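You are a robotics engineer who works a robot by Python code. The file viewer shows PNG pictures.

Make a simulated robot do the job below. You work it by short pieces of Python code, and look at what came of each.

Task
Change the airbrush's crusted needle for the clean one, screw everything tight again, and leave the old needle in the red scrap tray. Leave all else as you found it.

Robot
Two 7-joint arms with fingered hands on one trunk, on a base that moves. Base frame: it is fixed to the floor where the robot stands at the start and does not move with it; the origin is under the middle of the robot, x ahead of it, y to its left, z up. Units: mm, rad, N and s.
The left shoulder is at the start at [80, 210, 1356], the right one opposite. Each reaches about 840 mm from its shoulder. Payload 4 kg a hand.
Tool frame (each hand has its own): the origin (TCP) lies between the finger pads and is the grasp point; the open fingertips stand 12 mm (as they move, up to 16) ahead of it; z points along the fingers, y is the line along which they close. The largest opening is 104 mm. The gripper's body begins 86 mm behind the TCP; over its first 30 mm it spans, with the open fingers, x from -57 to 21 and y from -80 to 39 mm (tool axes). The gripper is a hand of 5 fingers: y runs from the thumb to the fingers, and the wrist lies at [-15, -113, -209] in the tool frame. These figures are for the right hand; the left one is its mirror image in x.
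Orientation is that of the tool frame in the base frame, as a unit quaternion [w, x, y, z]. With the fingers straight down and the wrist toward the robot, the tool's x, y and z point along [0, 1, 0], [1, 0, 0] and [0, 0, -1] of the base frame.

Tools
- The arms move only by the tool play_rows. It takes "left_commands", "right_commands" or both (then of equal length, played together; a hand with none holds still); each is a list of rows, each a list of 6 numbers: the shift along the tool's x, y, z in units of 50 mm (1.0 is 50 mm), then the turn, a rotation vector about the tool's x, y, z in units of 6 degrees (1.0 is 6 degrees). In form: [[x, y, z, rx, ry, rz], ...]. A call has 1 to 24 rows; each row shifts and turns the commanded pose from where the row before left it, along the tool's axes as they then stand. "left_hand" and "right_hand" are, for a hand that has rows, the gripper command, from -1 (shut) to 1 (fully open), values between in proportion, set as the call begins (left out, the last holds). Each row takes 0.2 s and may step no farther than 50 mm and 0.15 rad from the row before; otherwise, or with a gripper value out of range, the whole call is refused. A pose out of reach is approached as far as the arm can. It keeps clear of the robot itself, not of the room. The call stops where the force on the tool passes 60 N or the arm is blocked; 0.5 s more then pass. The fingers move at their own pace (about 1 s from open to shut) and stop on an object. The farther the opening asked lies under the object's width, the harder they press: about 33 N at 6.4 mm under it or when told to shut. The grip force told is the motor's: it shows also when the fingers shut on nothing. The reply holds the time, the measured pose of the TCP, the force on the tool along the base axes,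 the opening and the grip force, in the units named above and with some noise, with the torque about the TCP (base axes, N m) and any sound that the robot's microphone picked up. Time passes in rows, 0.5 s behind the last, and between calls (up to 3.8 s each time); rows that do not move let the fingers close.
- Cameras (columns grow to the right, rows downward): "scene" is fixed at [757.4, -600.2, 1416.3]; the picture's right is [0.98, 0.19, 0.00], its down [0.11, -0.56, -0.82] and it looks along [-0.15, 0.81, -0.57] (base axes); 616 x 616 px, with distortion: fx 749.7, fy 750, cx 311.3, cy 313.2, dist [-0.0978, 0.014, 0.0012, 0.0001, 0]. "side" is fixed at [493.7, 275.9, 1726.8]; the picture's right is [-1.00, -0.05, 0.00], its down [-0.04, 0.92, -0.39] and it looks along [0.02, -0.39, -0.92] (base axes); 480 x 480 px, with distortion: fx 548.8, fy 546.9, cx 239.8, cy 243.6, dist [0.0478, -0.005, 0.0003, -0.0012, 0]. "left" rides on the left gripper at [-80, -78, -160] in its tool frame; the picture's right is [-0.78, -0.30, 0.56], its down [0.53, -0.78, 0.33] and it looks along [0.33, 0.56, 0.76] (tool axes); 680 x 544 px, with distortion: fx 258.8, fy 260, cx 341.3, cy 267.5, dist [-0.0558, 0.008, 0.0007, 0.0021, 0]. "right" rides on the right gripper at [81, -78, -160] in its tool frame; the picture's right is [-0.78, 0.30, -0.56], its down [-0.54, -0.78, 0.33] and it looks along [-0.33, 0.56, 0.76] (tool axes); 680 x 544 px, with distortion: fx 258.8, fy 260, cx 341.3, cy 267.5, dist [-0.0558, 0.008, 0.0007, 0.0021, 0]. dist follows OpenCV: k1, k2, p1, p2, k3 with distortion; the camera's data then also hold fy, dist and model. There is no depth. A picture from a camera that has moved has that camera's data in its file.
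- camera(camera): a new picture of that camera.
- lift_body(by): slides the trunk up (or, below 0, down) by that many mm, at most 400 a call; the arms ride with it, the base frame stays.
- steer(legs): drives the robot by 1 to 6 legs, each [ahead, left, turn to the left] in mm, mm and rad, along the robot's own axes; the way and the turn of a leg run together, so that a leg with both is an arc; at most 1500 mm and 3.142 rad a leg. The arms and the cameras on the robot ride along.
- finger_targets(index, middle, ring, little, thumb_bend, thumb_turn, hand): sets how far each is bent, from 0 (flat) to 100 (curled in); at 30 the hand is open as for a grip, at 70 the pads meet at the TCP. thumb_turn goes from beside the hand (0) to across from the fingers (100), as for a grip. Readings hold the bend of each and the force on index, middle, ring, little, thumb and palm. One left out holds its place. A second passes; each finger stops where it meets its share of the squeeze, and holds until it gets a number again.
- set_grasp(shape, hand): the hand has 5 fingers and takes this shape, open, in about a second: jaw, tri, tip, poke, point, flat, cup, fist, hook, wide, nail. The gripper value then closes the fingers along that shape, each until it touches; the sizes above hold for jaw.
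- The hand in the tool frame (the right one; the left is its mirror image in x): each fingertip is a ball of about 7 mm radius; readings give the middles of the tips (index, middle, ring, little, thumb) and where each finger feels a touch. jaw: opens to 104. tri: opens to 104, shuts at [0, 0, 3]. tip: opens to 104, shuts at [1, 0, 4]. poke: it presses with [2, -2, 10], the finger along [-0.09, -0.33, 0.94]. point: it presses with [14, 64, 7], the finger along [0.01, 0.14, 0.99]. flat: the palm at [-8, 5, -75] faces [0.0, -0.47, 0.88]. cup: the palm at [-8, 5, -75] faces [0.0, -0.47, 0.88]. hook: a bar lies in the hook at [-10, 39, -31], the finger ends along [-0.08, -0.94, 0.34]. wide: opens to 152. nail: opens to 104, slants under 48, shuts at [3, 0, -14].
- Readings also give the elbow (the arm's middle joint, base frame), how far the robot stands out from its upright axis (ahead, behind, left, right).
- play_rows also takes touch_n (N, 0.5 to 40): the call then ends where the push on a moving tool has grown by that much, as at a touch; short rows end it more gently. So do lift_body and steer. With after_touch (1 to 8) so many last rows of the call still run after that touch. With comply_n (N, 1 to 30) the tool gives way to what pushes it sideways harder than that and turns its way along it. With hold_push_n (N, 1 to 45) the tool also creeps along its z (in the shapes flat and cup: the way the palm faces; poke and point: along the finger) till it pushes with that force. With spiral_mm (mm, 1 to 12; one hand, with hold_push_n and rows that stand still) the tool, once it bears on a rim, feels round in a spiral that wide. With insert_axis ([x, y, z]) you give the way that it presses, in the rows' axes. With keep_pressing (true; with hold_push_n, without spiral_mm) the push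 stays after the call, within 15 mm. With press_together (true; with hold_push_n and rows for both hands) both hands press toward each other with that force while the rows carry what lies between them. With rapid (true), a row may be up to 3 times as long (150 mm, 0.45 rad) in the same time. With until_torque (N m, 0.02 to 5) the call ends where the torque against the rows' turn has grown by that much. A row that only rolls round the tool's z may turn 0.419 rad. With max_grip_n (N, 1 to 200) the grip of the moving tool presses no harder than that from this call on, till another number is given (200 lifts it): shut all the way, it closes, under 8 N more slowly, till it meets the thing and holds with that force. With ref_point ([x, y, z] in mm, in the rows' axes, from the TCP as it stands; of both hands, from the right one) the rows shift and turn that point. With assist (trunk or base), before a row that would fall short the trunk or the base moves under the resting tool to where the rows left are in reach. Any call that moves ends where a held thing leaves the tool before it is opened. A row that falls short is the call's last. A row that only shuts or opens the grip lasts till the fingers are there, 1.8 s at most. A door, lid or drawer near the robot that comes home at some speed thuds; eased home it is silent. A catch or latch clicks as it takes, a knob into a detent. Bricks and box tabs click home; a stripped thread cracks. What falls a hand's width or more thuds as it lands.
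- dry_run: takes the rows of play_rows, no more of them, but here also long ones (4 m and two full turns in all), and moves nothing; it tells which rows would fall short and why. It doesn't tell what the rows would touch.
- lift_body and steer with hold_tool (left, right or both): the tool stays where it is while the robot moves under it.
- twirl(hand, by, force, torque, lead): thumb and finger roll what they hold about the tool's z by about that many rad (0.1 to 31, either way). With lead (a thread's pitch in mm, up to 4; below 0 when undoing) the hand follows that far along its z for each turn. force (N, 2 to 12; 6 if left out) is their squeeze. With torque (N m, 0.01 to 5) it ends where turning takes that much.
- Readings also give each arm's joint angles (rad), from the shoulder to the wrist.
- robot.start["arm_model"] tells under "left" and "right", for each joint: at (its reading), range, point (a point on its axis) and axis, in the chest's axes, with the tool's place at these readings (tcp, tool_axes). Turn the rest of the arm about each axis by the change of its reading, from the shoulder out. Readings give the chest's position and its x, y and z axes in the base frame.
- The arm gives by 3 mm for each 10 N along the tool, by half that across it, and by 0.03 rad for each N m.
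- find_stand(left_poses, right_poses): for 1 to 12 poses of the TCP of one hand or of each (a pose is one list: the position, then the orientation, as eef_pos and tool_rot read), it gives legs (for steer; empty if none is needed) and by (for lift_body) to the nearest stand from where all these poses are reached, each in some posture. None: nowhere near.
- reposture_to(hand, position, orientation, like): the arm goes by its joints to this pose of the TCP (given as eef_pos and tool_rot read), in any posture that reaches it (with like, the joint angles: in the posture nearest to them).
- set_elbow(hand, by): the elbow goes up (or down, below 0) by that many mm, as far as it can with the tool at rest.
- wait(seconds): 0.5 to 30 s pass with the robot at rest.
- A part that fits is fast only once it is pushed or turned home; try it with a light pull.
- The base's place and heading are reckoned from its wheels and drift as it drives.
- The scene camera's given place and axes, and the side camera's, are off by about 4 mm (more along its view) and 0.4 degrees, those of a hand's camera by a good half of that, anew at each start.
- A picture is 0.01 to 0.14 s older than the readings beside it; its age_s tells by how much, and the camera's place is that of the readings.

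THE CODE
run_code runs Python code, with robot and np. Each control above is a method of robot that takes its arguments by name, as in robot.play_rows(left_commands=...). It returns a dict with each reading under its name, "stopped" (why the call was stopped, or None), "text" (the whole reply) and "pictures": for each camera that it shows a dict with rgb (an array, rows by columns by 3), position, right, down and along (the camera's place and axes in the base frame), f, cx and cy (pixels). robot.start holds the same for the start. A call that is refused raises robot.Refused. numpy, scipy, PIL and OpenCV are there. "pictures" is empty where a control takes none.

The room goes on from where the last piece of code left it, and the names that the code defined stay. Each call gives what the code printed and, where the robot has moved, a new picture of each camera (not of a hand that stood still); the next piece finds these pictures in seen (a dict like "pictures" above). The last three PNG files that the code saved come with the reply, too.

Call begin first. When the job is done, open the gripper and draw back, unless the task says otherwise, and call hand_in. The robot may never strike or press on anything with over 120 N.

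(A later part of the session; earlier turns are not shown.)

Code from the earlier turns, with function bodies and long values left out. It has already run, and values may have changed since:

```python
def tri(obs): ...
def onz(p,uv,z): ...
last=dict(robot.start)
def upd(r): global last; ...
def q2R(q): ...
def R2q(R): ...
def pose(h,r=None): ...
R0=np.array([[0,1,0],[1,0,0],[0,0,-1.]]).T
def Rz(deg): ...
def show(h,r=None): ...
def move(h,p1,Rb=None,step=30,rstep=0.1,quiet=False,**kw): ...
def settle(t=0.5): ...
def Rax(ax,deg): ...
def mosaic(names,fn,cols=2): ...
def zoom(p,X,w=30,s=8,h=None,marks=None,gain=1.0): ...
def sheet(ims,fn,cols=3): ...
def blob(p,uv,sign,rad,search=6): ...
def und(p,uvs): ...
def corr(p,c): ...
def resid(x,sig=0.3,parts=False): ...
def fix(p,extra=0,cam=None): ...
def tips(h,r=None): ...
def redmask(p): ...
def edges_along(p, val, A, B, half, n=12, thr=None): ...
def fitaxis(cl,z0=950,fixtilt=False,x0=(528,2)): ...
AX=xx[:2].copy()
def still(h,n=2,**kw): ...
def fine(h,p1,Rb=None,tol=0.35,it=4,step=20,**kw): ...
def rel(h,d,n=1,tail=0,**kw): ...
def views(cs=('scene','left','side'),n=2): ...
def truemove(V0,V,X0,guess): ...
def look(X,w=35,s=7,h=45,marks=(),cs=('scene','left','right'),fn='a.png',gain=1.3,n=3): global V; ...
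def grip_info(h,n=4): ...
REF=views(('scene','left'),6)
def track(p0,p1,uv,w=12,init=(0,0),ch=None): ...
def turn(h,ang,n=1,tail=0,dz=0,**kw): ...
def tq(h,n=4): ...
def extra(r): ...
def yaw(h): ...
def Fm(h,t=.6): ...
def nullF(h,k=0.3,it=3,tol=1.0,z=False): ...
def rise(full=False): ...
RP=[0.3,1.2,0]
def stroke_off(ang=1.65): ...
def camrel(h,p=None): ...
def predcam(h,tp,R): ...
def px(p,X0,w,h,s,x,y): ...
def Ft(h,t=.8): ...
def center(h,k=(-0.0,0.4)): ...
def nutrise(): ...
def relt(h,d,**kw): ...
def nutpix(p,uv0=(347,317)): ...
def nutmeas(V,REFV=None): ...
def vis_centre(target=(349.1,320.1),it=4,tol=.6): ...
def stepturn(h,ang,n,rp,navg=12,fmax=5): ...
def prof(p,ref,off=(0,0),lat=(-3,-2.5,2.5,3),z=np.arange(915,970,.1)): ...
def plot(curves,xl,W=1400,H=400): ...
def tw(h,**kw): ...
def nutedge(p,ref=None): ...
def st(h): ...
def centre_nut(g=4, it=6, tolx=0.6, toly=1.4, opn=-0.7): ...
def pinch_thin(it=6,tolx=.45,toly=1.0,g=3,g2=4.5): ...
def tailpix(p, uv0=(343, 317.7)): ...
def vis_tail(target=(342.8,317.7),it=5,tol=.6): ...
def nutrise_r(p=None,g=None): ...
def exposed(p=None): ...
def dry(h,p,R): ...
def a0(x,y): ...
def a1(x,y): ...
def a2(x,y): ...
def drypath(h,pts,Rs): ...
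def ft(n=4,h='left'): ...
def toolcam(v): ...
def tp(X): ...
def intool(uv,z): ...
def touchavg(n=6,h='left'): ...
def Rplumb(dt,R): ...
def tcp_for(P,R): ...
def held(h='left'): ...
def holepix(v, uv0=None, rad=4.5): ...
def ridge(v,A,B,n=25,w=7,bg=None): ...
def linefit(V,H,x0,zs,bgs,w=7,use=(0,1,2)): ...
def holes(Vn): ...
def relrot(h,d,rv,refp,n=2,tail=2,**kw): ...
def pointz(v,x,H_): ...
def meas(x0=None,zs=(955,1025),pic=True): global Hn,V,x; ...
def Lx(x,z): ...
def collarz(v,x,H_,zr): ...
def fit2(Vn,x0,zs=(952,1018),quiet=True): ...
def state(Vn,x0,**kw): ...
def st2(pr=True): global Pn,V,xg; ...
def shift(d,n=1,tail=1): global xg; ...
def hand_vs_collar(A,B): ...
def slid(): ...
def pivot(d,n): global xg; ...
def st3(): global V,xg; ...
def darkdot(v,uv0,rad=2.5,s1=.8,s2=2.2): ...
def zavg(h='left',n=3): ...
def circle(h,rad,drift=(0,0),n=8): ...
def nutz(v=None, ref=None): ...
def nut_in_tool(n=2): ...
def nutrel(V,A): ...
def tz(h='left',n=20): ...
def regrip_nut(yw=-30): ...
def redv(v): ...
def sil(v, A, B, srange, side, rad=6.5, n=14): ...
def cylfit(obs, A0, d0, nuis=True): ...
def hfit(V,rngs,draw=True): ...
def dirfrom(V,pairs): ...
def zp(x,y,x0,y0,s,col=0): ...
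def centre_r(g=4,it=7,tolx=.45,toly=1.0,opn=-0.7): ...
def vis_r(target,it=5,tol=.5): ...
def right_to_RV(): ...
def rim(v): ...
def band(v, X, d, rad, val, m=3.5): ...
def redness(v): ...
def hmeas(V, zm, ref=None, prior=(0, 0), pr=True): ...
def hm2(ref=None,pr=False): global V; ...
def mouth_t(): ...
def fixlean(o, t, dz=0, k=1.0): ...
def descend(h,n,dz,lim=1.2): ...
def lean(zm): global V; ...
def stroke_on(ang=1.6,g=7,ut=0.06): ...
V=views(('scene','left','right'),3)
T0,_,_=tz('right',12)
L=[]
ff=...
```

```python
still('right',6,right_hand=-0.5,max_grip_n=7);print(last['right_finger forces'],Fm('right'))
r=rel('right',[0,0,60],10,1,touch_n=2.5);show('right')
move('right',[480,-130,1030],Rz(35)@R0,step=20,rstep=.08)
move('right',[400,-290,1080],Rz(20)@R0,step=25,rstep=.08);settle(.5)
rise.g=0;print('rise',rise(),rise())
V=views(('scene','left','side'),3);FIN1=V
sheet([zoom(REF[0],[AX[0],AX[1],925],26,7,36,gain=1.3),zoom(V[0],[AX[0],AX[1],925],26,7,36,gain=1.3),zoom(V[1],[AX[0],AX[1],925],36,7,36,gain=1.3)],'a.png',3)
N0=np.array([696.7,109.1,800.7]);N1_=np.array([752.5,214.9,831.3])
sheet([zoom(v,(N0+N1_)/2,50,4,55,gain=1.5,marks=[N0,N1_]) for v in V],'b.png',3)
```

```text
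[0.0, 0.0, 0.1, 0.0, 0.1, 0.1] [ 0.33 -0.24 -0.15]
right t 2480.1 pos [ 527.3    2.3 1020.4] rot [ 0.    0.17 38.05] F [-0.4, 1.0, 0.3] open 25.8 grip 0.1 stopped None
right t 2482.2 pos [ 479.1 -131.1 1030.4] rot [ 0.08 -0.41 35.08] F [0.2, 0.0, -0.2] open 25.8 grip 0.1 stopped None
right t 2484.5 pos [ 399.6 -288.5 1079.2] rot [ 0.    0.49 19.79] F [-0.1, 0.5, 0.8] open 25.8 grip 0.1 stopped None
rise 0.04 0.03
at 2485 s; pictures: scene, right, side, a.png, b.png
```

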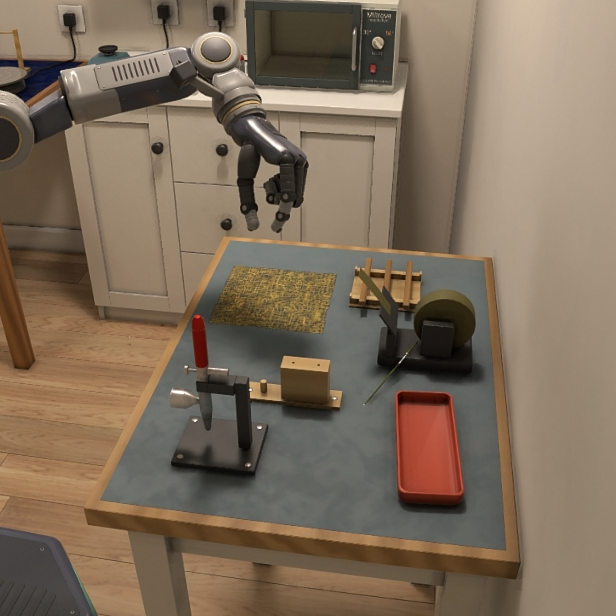

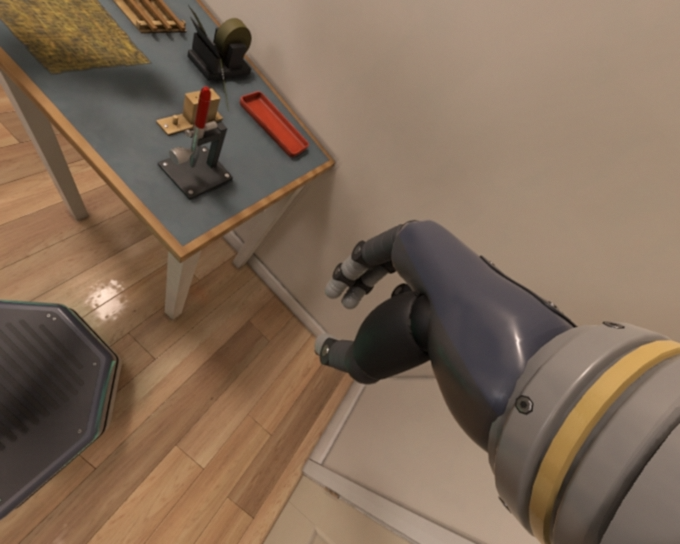

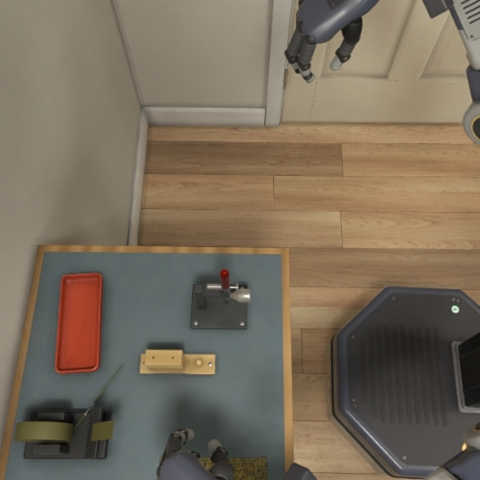

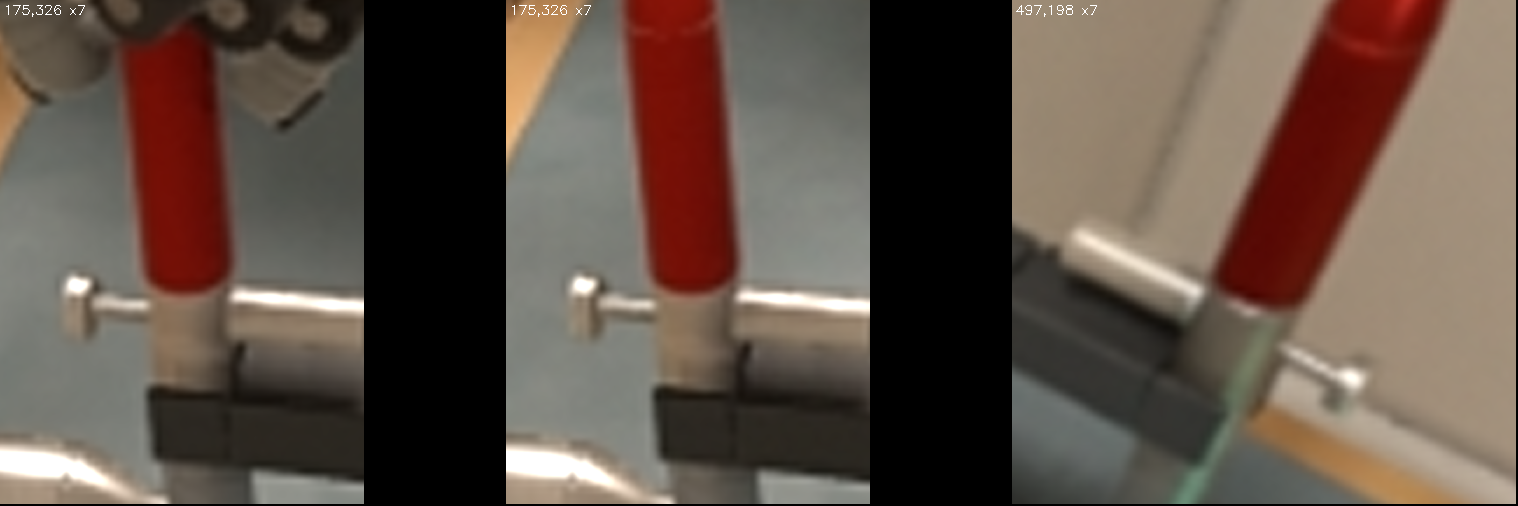

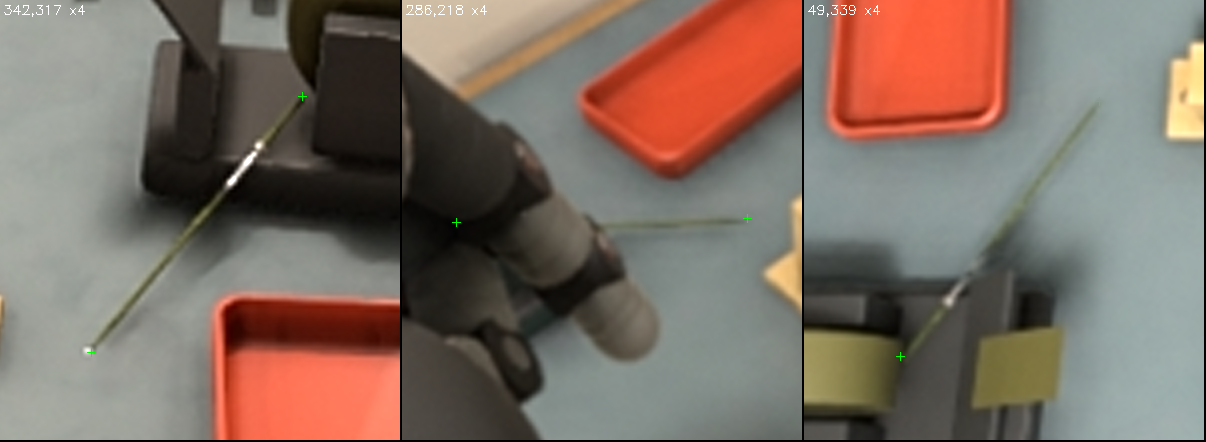

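```python
sheet([zoom(V[0],[715,200,860],45,6,55,gain=1.6),zoom(V[2],[715,200,860],45,6,55,gain=1.6)],'a.png',2)
dn=(N1_-N0)/np.linalg.norm(N1_-N0);hd=np.degrees(np.arctan2(dn[1],dn[0]));print(hd,np.degrees(np.arcsin(dn[2])))
def Rlean(yw,ln):
    R=Rz(yw)@R0
    for sg in(1,-1):
        Q=Rax(R[:,1],sg*ln)@R
        if Q[2,0]*ln>=0: return Q
RG=Rlean(hd-90,20);print(RG.round(2))
GP=N0+56*dn;TG_=GP-RG@[0,0,2.5];print(GP,TG_)
RT2=Rax([0,1,0],-15)@Rlean(5,0);print(RT2.round(2))
def ps(p,R): return [float(a) for a in p]+[float(a) for a in R2q(R)]
print(robot.find_stand(left_poses=[ps(TG_,RG),ps(TG_+[0,0,100],RG),ps([778,36,822],RT2),ps([778,36,900],RT2)])['text'])
print(robot.find_stand(left_poses=[ps(TG_,RG),ps([778,36,822],Rlean(5,0))])['text'])
```

```text
62.19237806411558 14.349923088288556
[[ 0.44  0.88  0.16]
 [ 0.83 -0.47  0.3 ]
 [ 0.34  0.   -0.94]]
[722.009 157.088 814.579] [721.61  156.331 816.928]
[[-0.08  0.96  0.26]
 [ 1.    0.09  0.  ]
 [-0.02  0.26 -0.97]]
legs: [[150.0, -75.0, 0.0]]
by: -100.0
legs: [[150.0, 0.0, 0.0]]
by: -200.0
at 2485 s; pictures: scene, side, a.png
```

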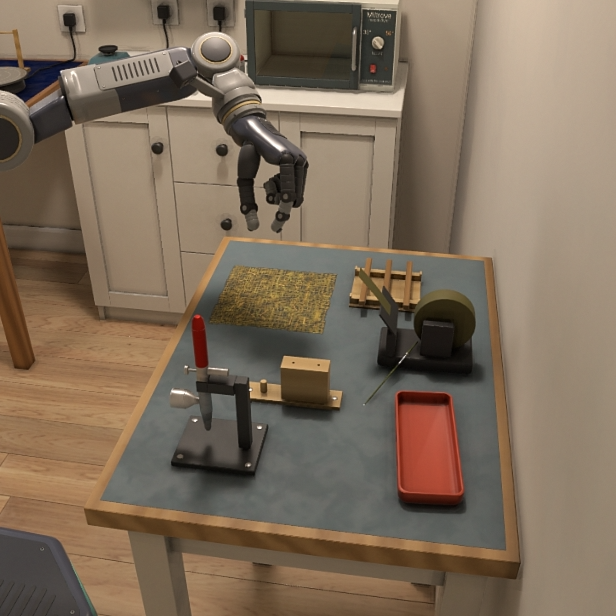

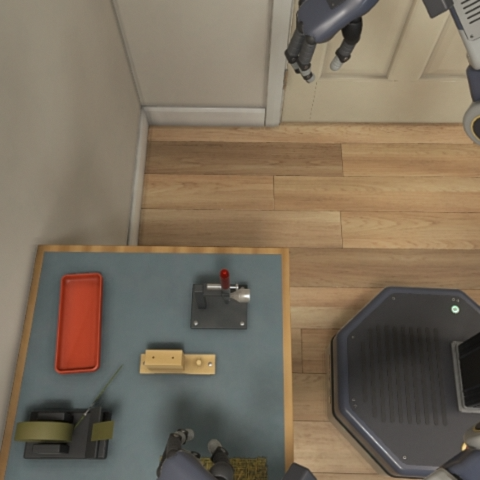

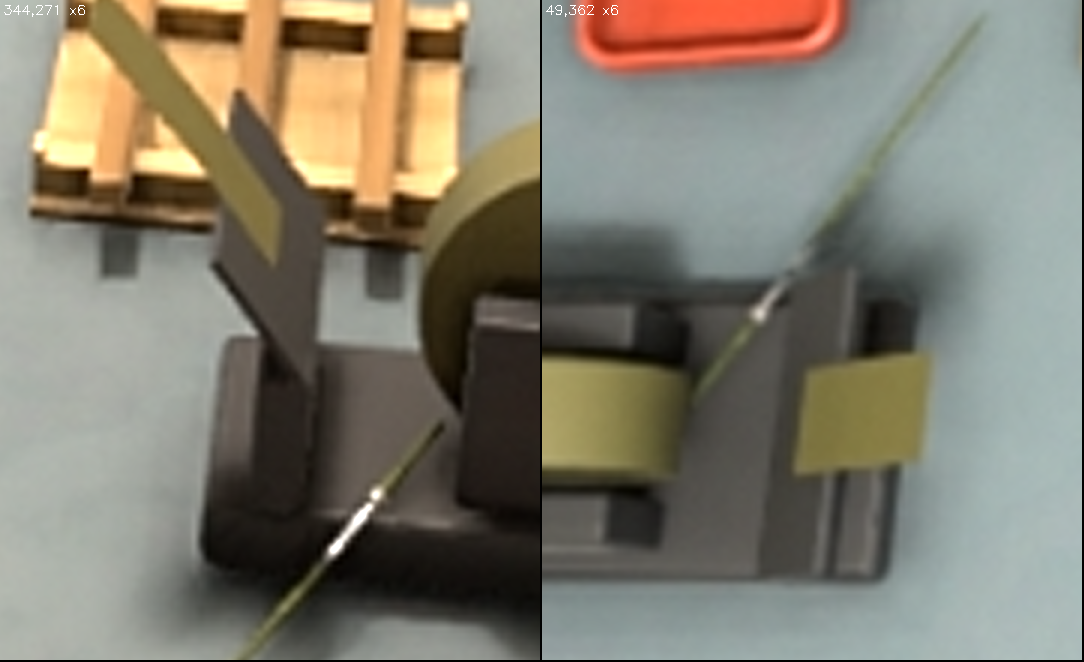

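```python
OBS={}
for nm,a,b in (('plate top',(379,314.3),(100,405.8)),('plate low',(395.5,335.5),(90.3,409.8)),('tape',(358.5,274.7),(113.5,420.3)),('tail',(417.5,341.7),(73.5,429.3))):
    OBS[nm]=tri([(V[0],a),(V[2],b)]);print(nm,OBS[nm],(RG.T@(OBS[nm][0]-TG_)).round(0))
move('left',[500,170,1080],Rz(-28)@R0,step=20,rstep=.08)
r=upd(robot.steer(legs=[[100,0,0]]));print(r['stopped'],r['robot x, y, heading'],extra(r))
r=upd(robot.lift_body(by=-150,hold_tool='left'));print(r['stopped'],r['chest position'],extra(r));show('left');show('right');print(r['left_elbow'],r['right_elbow'])
RT2=Rax([0,1,0],-6)@Rlean(3,0)
drypath('left',[TG_+[-30,-55,110],TG_,TG_+[-18,-33,8],TG_+[-18,-33,40],[778,36,860],[778,36,820]],[RG,RG,RG,RG,RT2,RT2])
```

```text
plate top (array([702. , 186.6, 885.9]), [0.2, 0.2]) [ 40. -31. -59.]
plate low (array([724.3, 189.7, 853.5]), [0.3, 0.3]) [ 41. -13. -24.]
tape (array([670.6, 209.4, 927.1]), [0.3, 0.3]) [ 59. -70. -96.]
tail (array([752.6, 217. , 827.7]), [0.7, 0.7]) [68. -1. 13.]
left t 2486.8 pos [ 502.   168.5 1080.1] rot [ -0.25  -0.08 -27.84] F [-1.5, 1.3, 0.7] open 19.8 grip 0.0 stopped None
None [101.1, -0.7, -0.002] []
None [107.0, -0.6, 1208.5] []
left t 2491.5 pos [ 604.7  169.4 1080.8] rot [ -0.16   0.   -27.74] F [-0.3, -0.5, -0.7] open 19.8 grip 0.1 stopped None
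right t 2491.5 pos [ 504.3 -286.8  929.9] rot [ 0.16  0.49 19.95] F [0.1, -0.1, 0.4] open 25.8 grip 0.1 stopped None
[395.0, 294.0, 1016.6] [233.9, -231.1, 915.4]
every row is in reach
left fingertips at the last pose, as now bent (base frame): [[797.0, 38.0, 817.0], [770.0, 45.0, 866.0], [765.0, 61.0, 873.0], [763.0, 73.0, 879.0], [762.0, 36.0, 814.0]]
at 2491 s; pictures: scene, right, left, side
```

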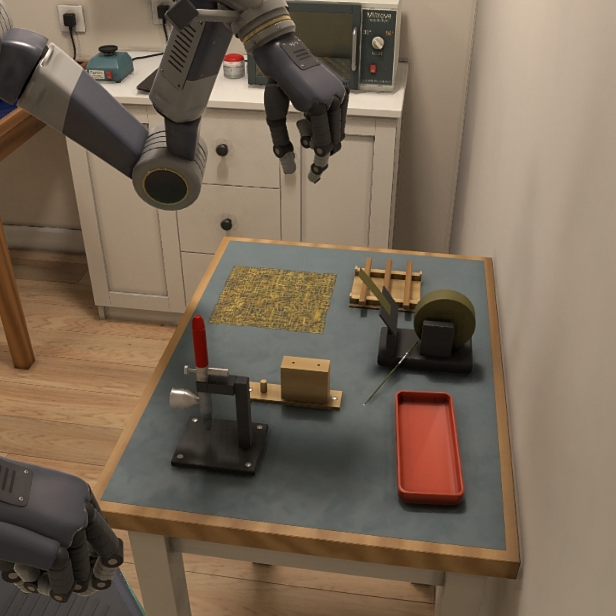

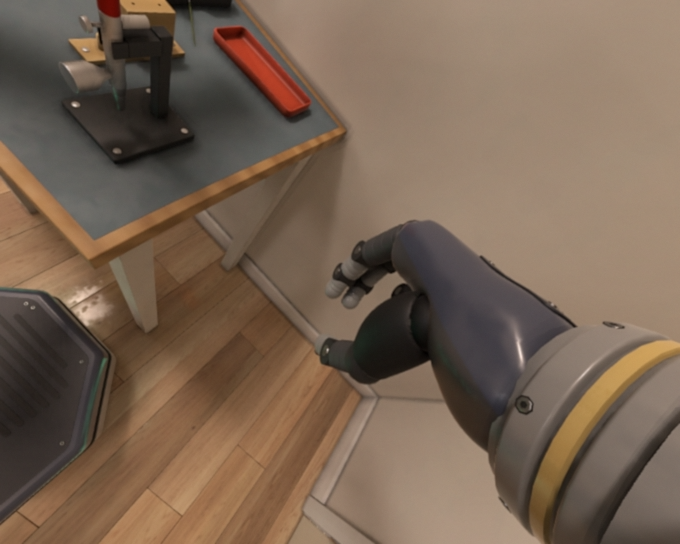

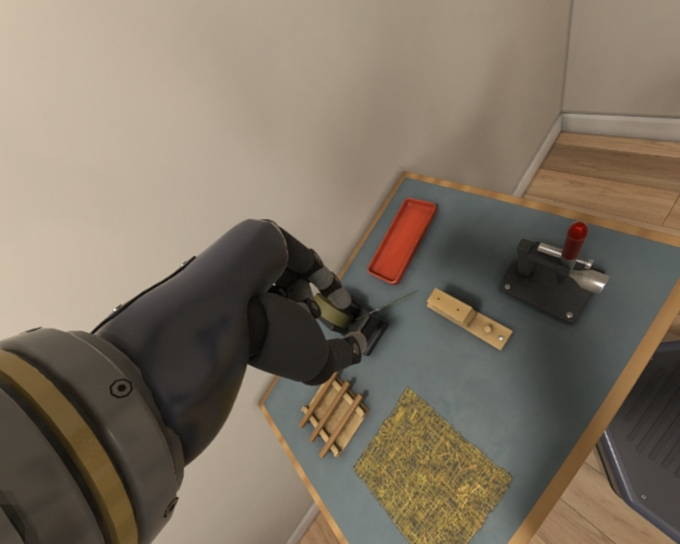

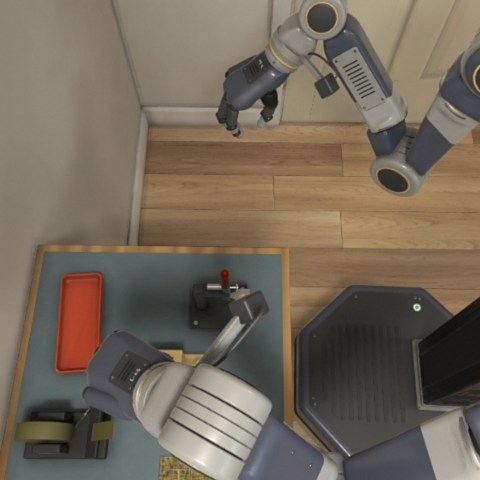

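```python
still('left',1,max_grip_n=200)
upd(robot.set_grasp(shape='tri',hand='left'));still('left',8,left_hand=-0.66,max_grip_n=200);still('left',1,max_grip_n=2.5)
GP=N0+54*dn-[0,0,.8];TG_=GP-RG@[0,0,2.5]
move('left',TG_+RG@[-25,0,-130],RG,step=15,rstep=.06);print(last['left_elbow'])
move('left',TG_+RG@[-15,0,-48],RG,step=8,rstep=.06,touch_n=3);settle(.5);print(last['left_elbow'],last['left_fingertips'])
T=tips('left')
V=look(GP+[0,0,15],55,4,55,gain=1.5,marks=[N0,GP,N1_,T[0],T[1],T[4]],cs=('scene','left','side'))
```

```text
left t 2499.1 pos [688.5  93.7 929.4] rot [ 19.66  -5.02 -27.88] F [-1.2, -0.3, -0.4] open 16.2 grip 0.0 stopped None
[367.4, 264.2, 970.4]
left t 2502.7 pos [706.1 127.7 855.1] rot [ 19.65  -4.85 -27.21] F [-0.4, -0.3, 0.1] open 16.2 grip 0.1 stopped None
[335.3, 272.2, 951.6] [[-8.8, 15.9, 4.6], [8.1, 16.0, 3.3], [24.5, -6.3, -56.1], [37.3, -7.0, -62.5], [-0.2, -17.0, 3.1]]
at 2503 s; pictures: scene, left, side, a.png
```

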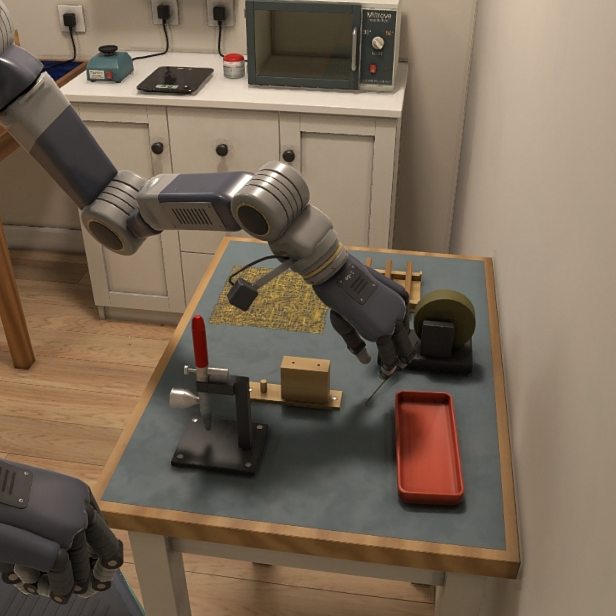

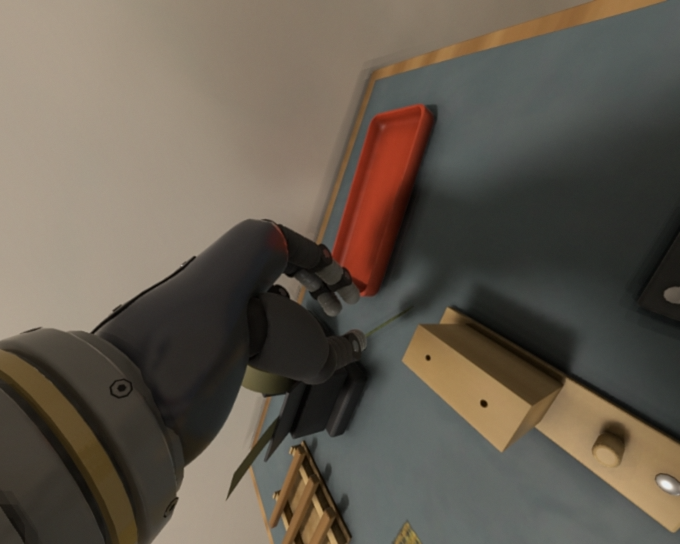

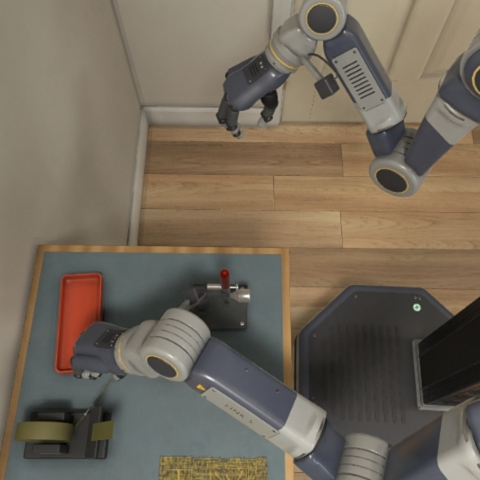

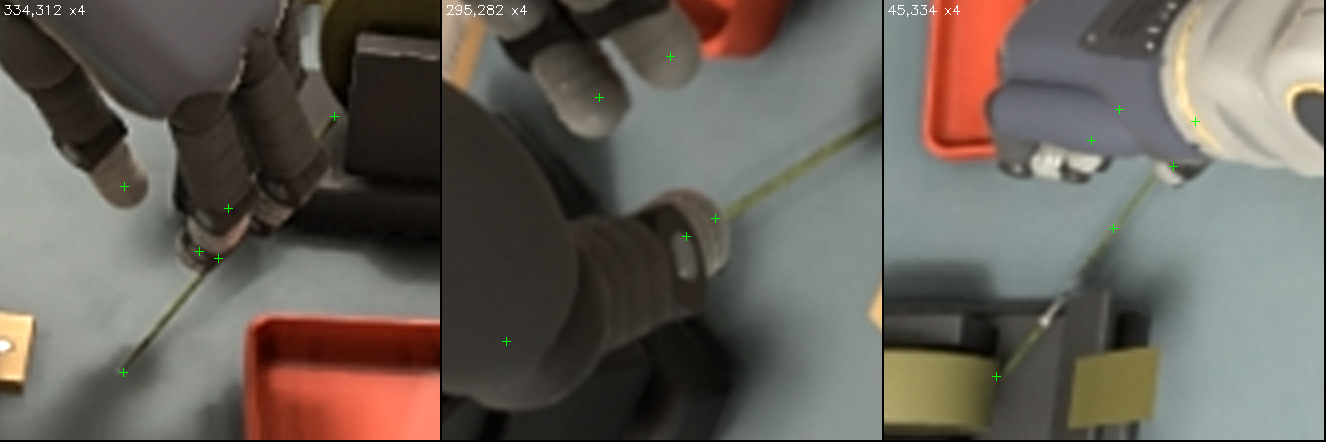

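```python
r=move('left',TG_+RG@[-4,0,-15],RG,step=4,rstep=.06,touch_n=2.5);settle(.5);print(pose('left')[0],last['left_elbow'])
T=tips('left');p,R=pose('left')
V=views(('scene','left','side'),3)
nl=[R.T@(N0+s*dn-p) for s in (20,40,54,70)];print(np.round(nl,1))
sheet([zoom(V[0],GP,36,6,36,gain=1.6,marks=[N0,GP,T[0],T[1],T[4]]),zoom(V[1],(350,318),40,6,36,gain=1.8,marks=[tp(a) for a in nl]),zoom(V[2],GP+[0,20,20],40,5,43,gain=1.5)],'a.png',3)
```

```text
left t 2505.5 pos [716.1 147.4 828.3] rot [ 19.65  -4.85 -27.21] F [-0.2, 0.8, 0.0] open 16.2 grip 0.0 stopped None
[716.  147.5 828.4] [325.2, 272.8, 950.5]
[[-30.    0.7  13.3]
 [-10.    0.8  15.3]
 [  3.9   0.9  16.6]
 [ 19.8   0.9  18.2]]
at 2506 s; pictures: scene, left, side, a.png
```

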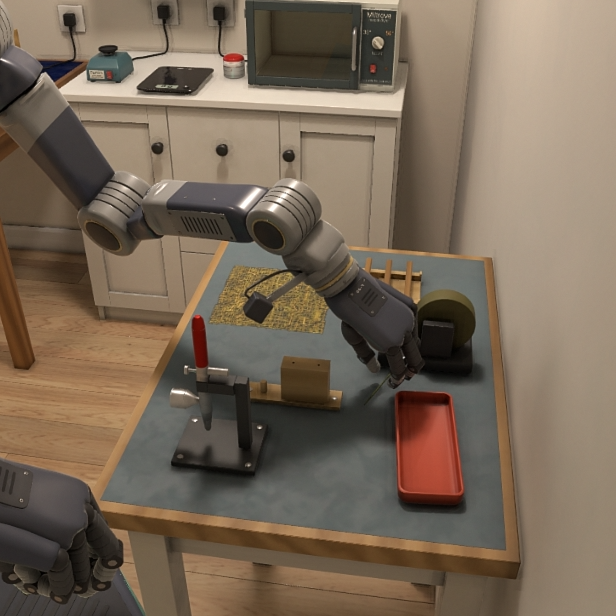

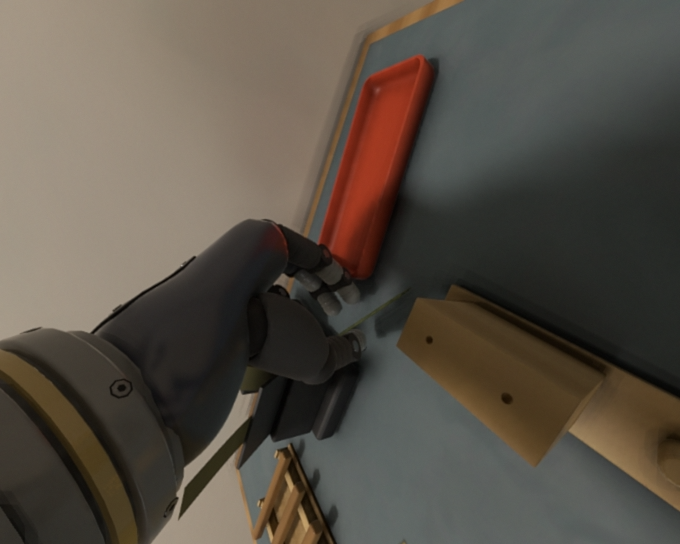

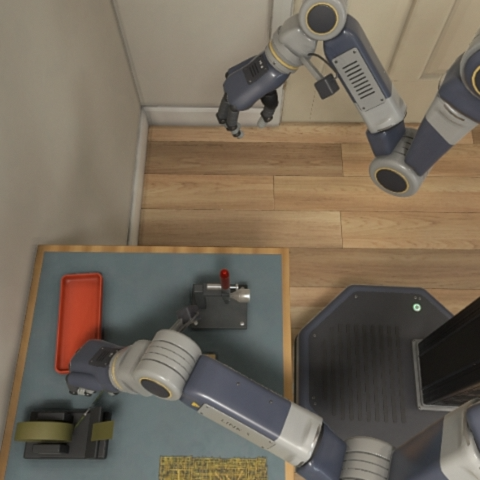

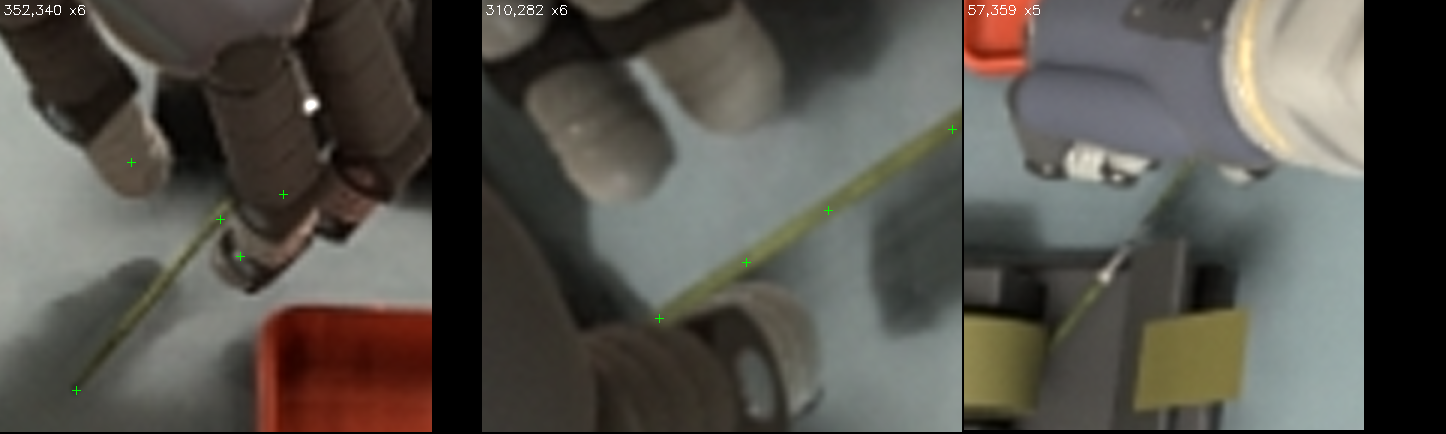

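```python
r=relt('left',(3.0,1.2,14.6),n=6,tail=2,touch_n=2.5);print(r['stopped'],Ft('left'))
p=zavg();R=pose('left')[1];nl=[R.T@(N0+s*dn-p) for s in (20,40,54,70)];print(p,np.round(nl,1))
Va=views(('scene','left'),3)
still('left',6,left_hand=-0.85,max_grip_n=2.5)
still('left',8,left_hand=-1,max_grip_n=2.5);touchavg(3);print(last['left_fingertips'],last['left_contact_force'])
Vb=views(('scene','left'),2)
sheet([im for v in (Va,Vb) for im in (zoom(v[0],GP,36,5,36,gain=1.6),zoom(v[1],(350,318),50,5,36,gain=1.8,marks=[tp(a) for a in nl]))],'a.png',2)
```

```text
None [ 0.044  0.024 -0.814]
[723.367 153.333 815.333] [[-33.5  -3.1  -1.9]
 [-13.6  -3.    0.1]
 [  0.3  -2.9   1.4]
 [ 16.2  -2.9   3. ]]
t 2514.1 touch [[-9.8, 2.9, 6.0], [9.1, 1.9, 3.5], [-0.3, -0.1, 3.1]] ff [2.4  1.1  2.73] bend [70.0, 70.0, 98.0, 98.0, 70.0, 100.0] None
[[-8.1, 5.5, 3.9], [9.4, 6.0, 3.8], [24.8, -6.8, -58.6], [36.6, -8.9, -65.3], [0.6, -7.0, 3.5]] [-0.5, 0.4, 1.6]
at 2514 s; pictures: scene, left, side, a.png
```

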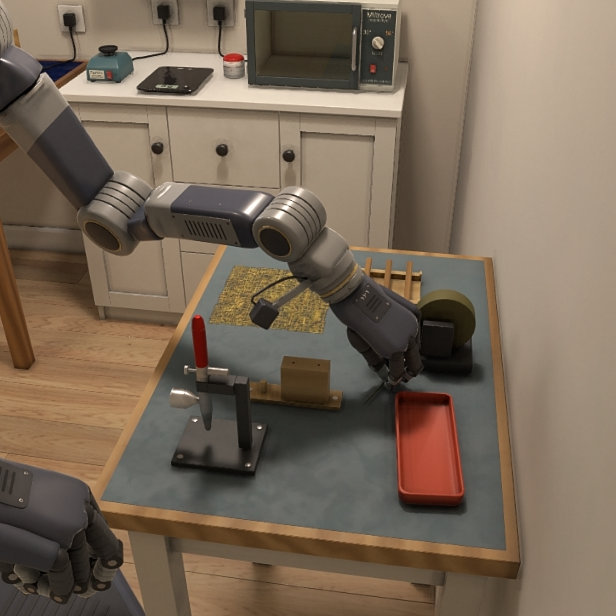

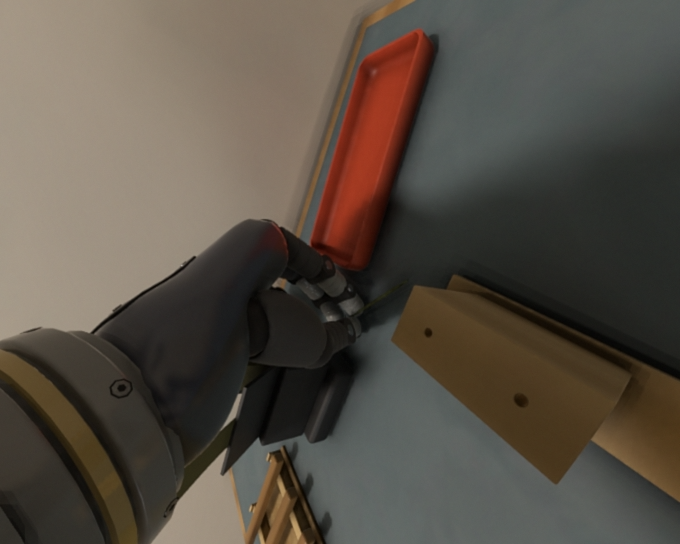

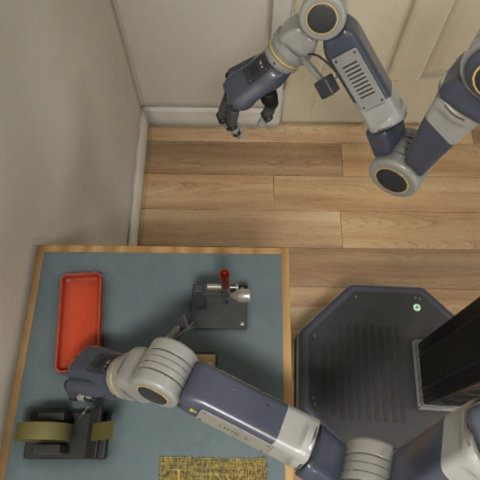

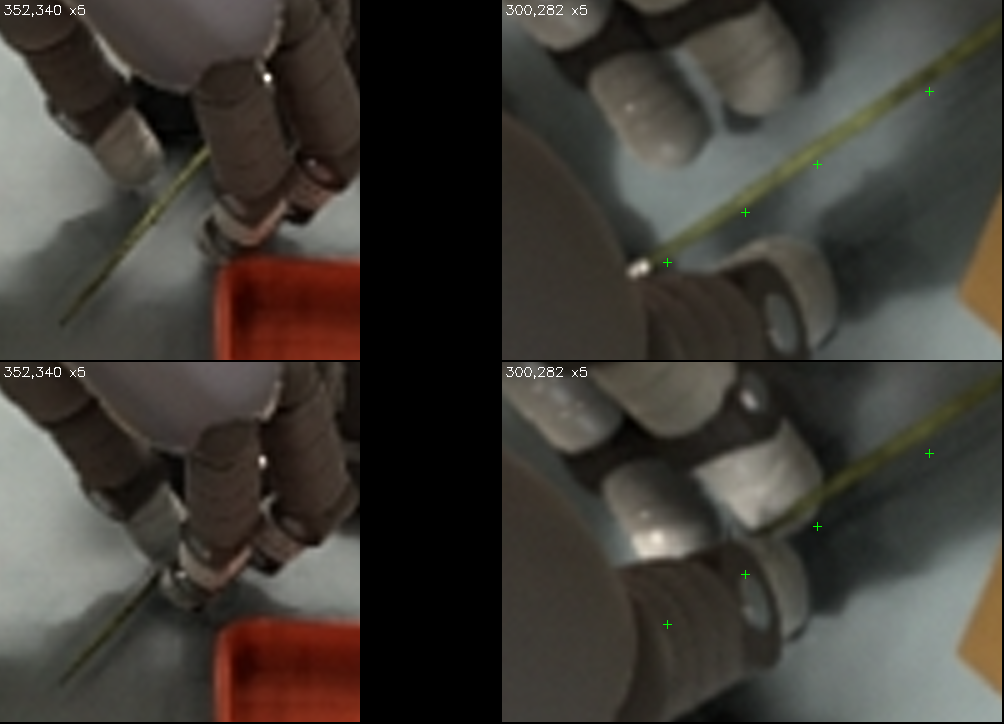

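```python
r=rel('left',[-1,0,6],3,0);print(r['stopped'],r['left_finger forces'])
r=rel('left',[-19,-30,2],7,0);print(r['stopped'],r['left_finger forces'])
if not r['stopped']:
    r=rel('left',[0,-8,32],6,1);print(r['stopped'],r['left_finger forces'],r.get('left_touch'))
V=views(('scene','left','side'),2);p=pose('left')[0]
sheet([zoom(V[0],p,50,4,50,gain=1.6),zoom(V[1],(360,310),70,3,66,gain=1.8),zoom(V[2],p,50,4,50,gain=1.5)],'a.png',3)
```

```text
None [1.2, 1.1, 0.1, 0.0, 2.3, 0.0]
None [1.1, 1.1, 0.0, 0.0, 2.3, 0.1]
None [1.1, 1.1, 0.0, 0.1, 2.1, 0.0] [[-8.0, 1.4, 0.9], [8.0, 2.0, 6.0], None, None, [-0.3, 0.5, 2.5]]
at 2518 s; pictures: scene, left, side, a.png
```

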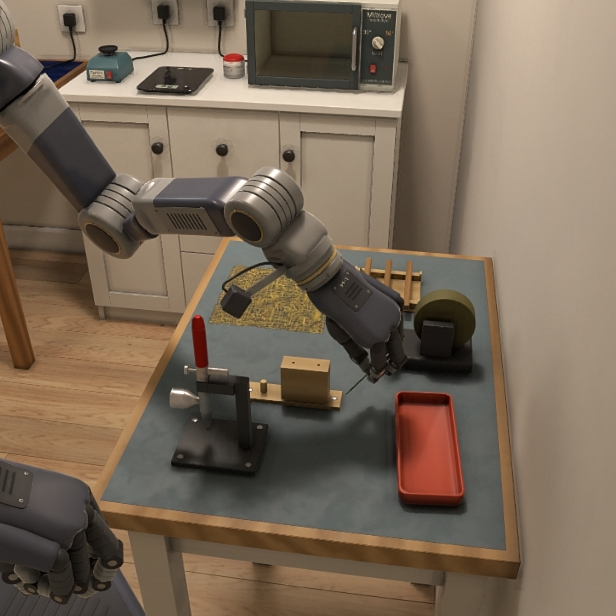

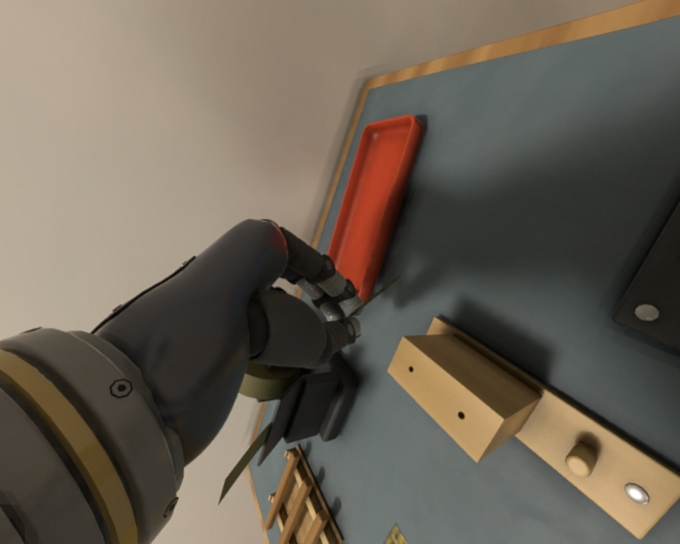

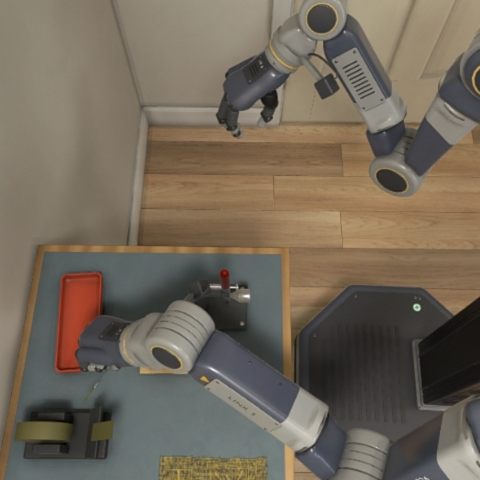

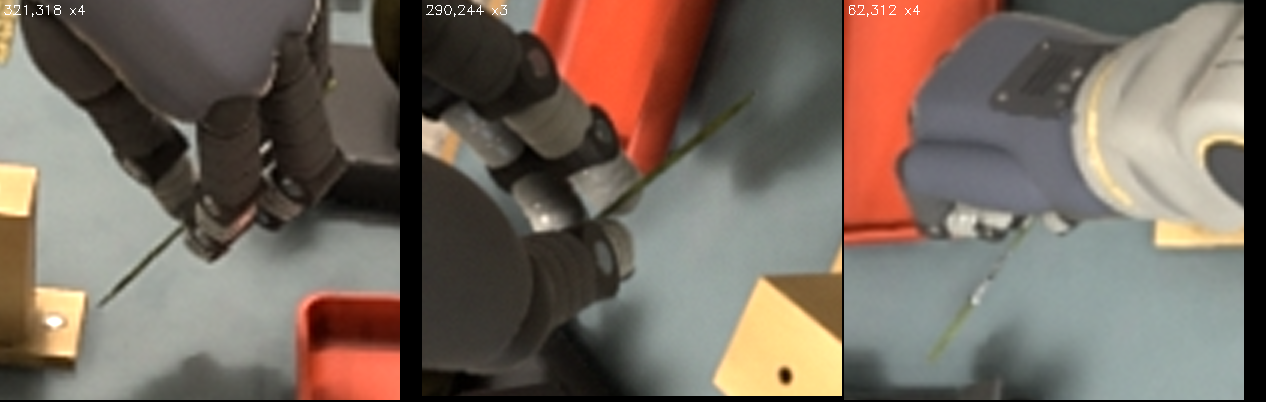

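```python
cs=np.array([onz(V[0],u,815) for u in ((396,393),(452,393),(464,504),(399,505))]);TC=cs.mean(0);ax=(cs[0]+cs[1]-cs[2]-cs[3]);th=np.degrees(np.arctan2(ax[1],ax[0]));print(cs,TC,th)
RT3=Rlean(th-90,11);ax/=np.linalg.norm(ax)
PT=TC-8*ax;PT[2]=858
mid=(pose('left')[0]+PT)/2+[-8,-8,4]
r=move('left',mid,Rlean((th-90-28)/2,15),step=9,rstep=.05);print(last['left_elbow'],last['left_finger forces'])
if not r['stopped']:
    r=move('left',PT,RT3,step=9,rstep=.05);print(last['left_elbow'],last['left_finger forces'],last.get('left_touch'))
if not r['stopped']:
    r=rel('left',[0,0,-26],6,1,touch_n=2);print(r['stopped'],pose('left')[0],last['left_elbow'],last['left_finger forces'],last.get('left_touch'))
V=views(('scene','left','side'),2);p=pose('left')[0]
sheet([zoom(V[0],TC,60,3,75,gain=1.3),zoom(V[1],(350,320),100,2,112,gain=1.5),zoom(V[2],TC,60,3,75,gain=1.3)],'a.png',3)
```

```text
[[734.2 121.8 815. ]
 [803.1 134.8 815. ]
 [821.8 -45.3 815. ]
 [754.4 -58.9 815. ]] [778.375  38.1   815.   ] 96.15362935458222
left t 2520.5 pos [734.   64.7 859.7] rot [ 14.65  -1.14 -11.07] F [-0.3, -0.5, 0.1] open 0.2 grip 2.8 stopped None
[383.3, 224.7, 982.4] [1.1, 1.0, 0.0, 0.0, 2.3, 0.0]
left t 2522.4 pos [778.6  30.9 857.5] rot [11.05  0.49  6.09] F [0.6, -0.5, 0.1] open 0.2 grip 2.3 stopped None
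[425.3, 170.4, 1029.8] [1.0, 1.0, 0.0, 0.0, 2.3, 0.0] [[-8.7, 1.8, 0.8], [7.7, 2.3, 4.6], None, None, [-0.7, 0.2, 2.7]]
None [779.2  31.6 832.9] [420.6, 167.9, 1024.8] [1.0, 1.0, 0.1, 0.0, 2.1, 0.0] [[-8.0, 1.7, 1.0], [7.9, 1.6, 5.2], None, None, [-0.1, 0.2, 3.2]]
at 2524 s; pictures: scene, left, side, a.png
```

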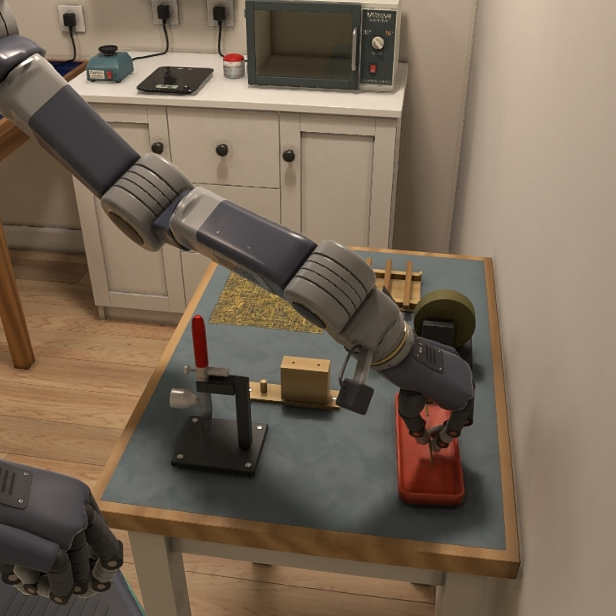

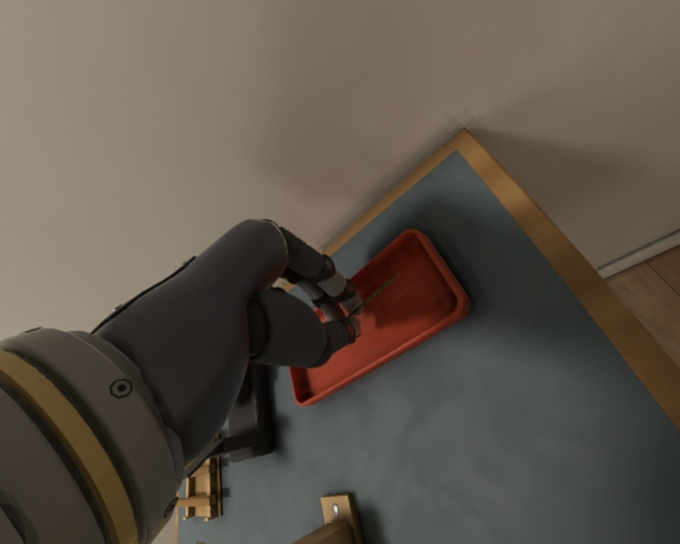

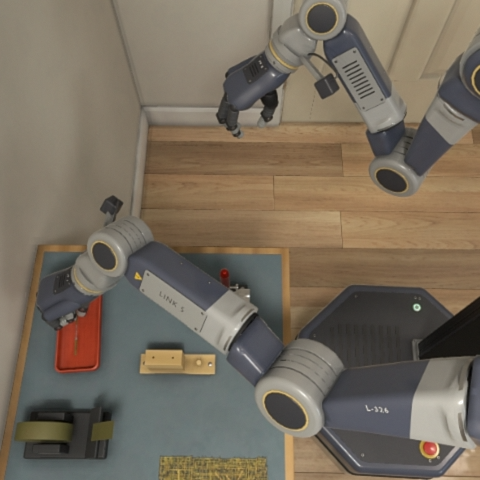

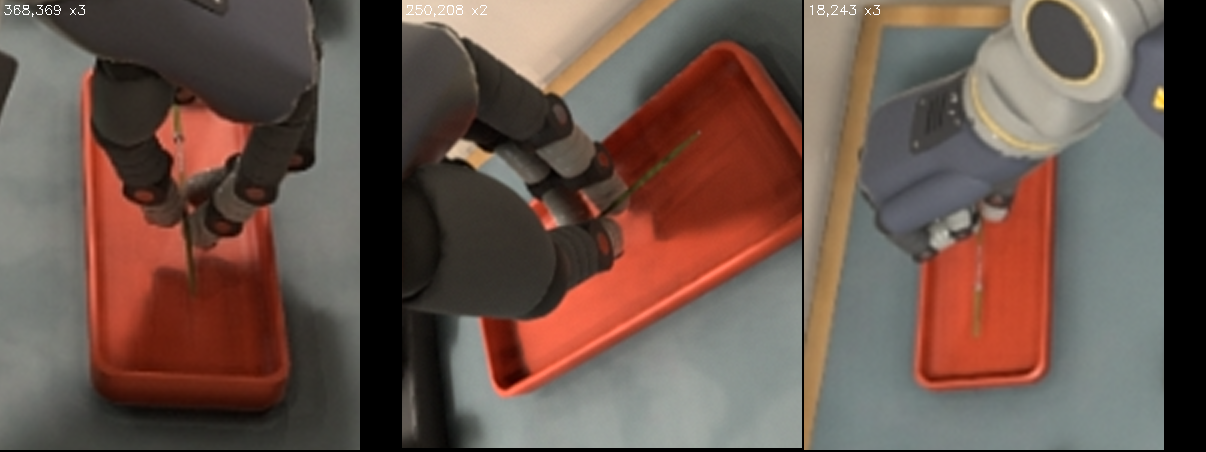

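```python
r=rel('left',[0,0,-14],6,1,touch_n=1.8);print(r['stopped'],pose('left')[0])
r=still('left',8,left_hand=-0.72,max_grip_n=2.5);print(r['left_finger forces'],extra(r))
settle(1)
r=rel('left',[0,0,70],10,1,touch_n=3);print(r['stopped'],extra(r),r['left_finger forces'])
V=views(('scene','left','side'),3)
sheet([zoom(V[0],TC,50,4,70,gain=1.2),zoom(V[1],TC,80,3,93,gain=1.4),zoom(V[2],TC,50,4,70,gain=1.2)],'a.png',3)
```

```text
None [778.3  30.8 818.3]
[0.1, 0.1, 0.0, 0.0, 0.0, 0.0] []
None [] [0.0, 0.0, 0.0, 0.0, 0.0, 0.0]
at 2533 s; pictures: scene, left, side, a.png
```

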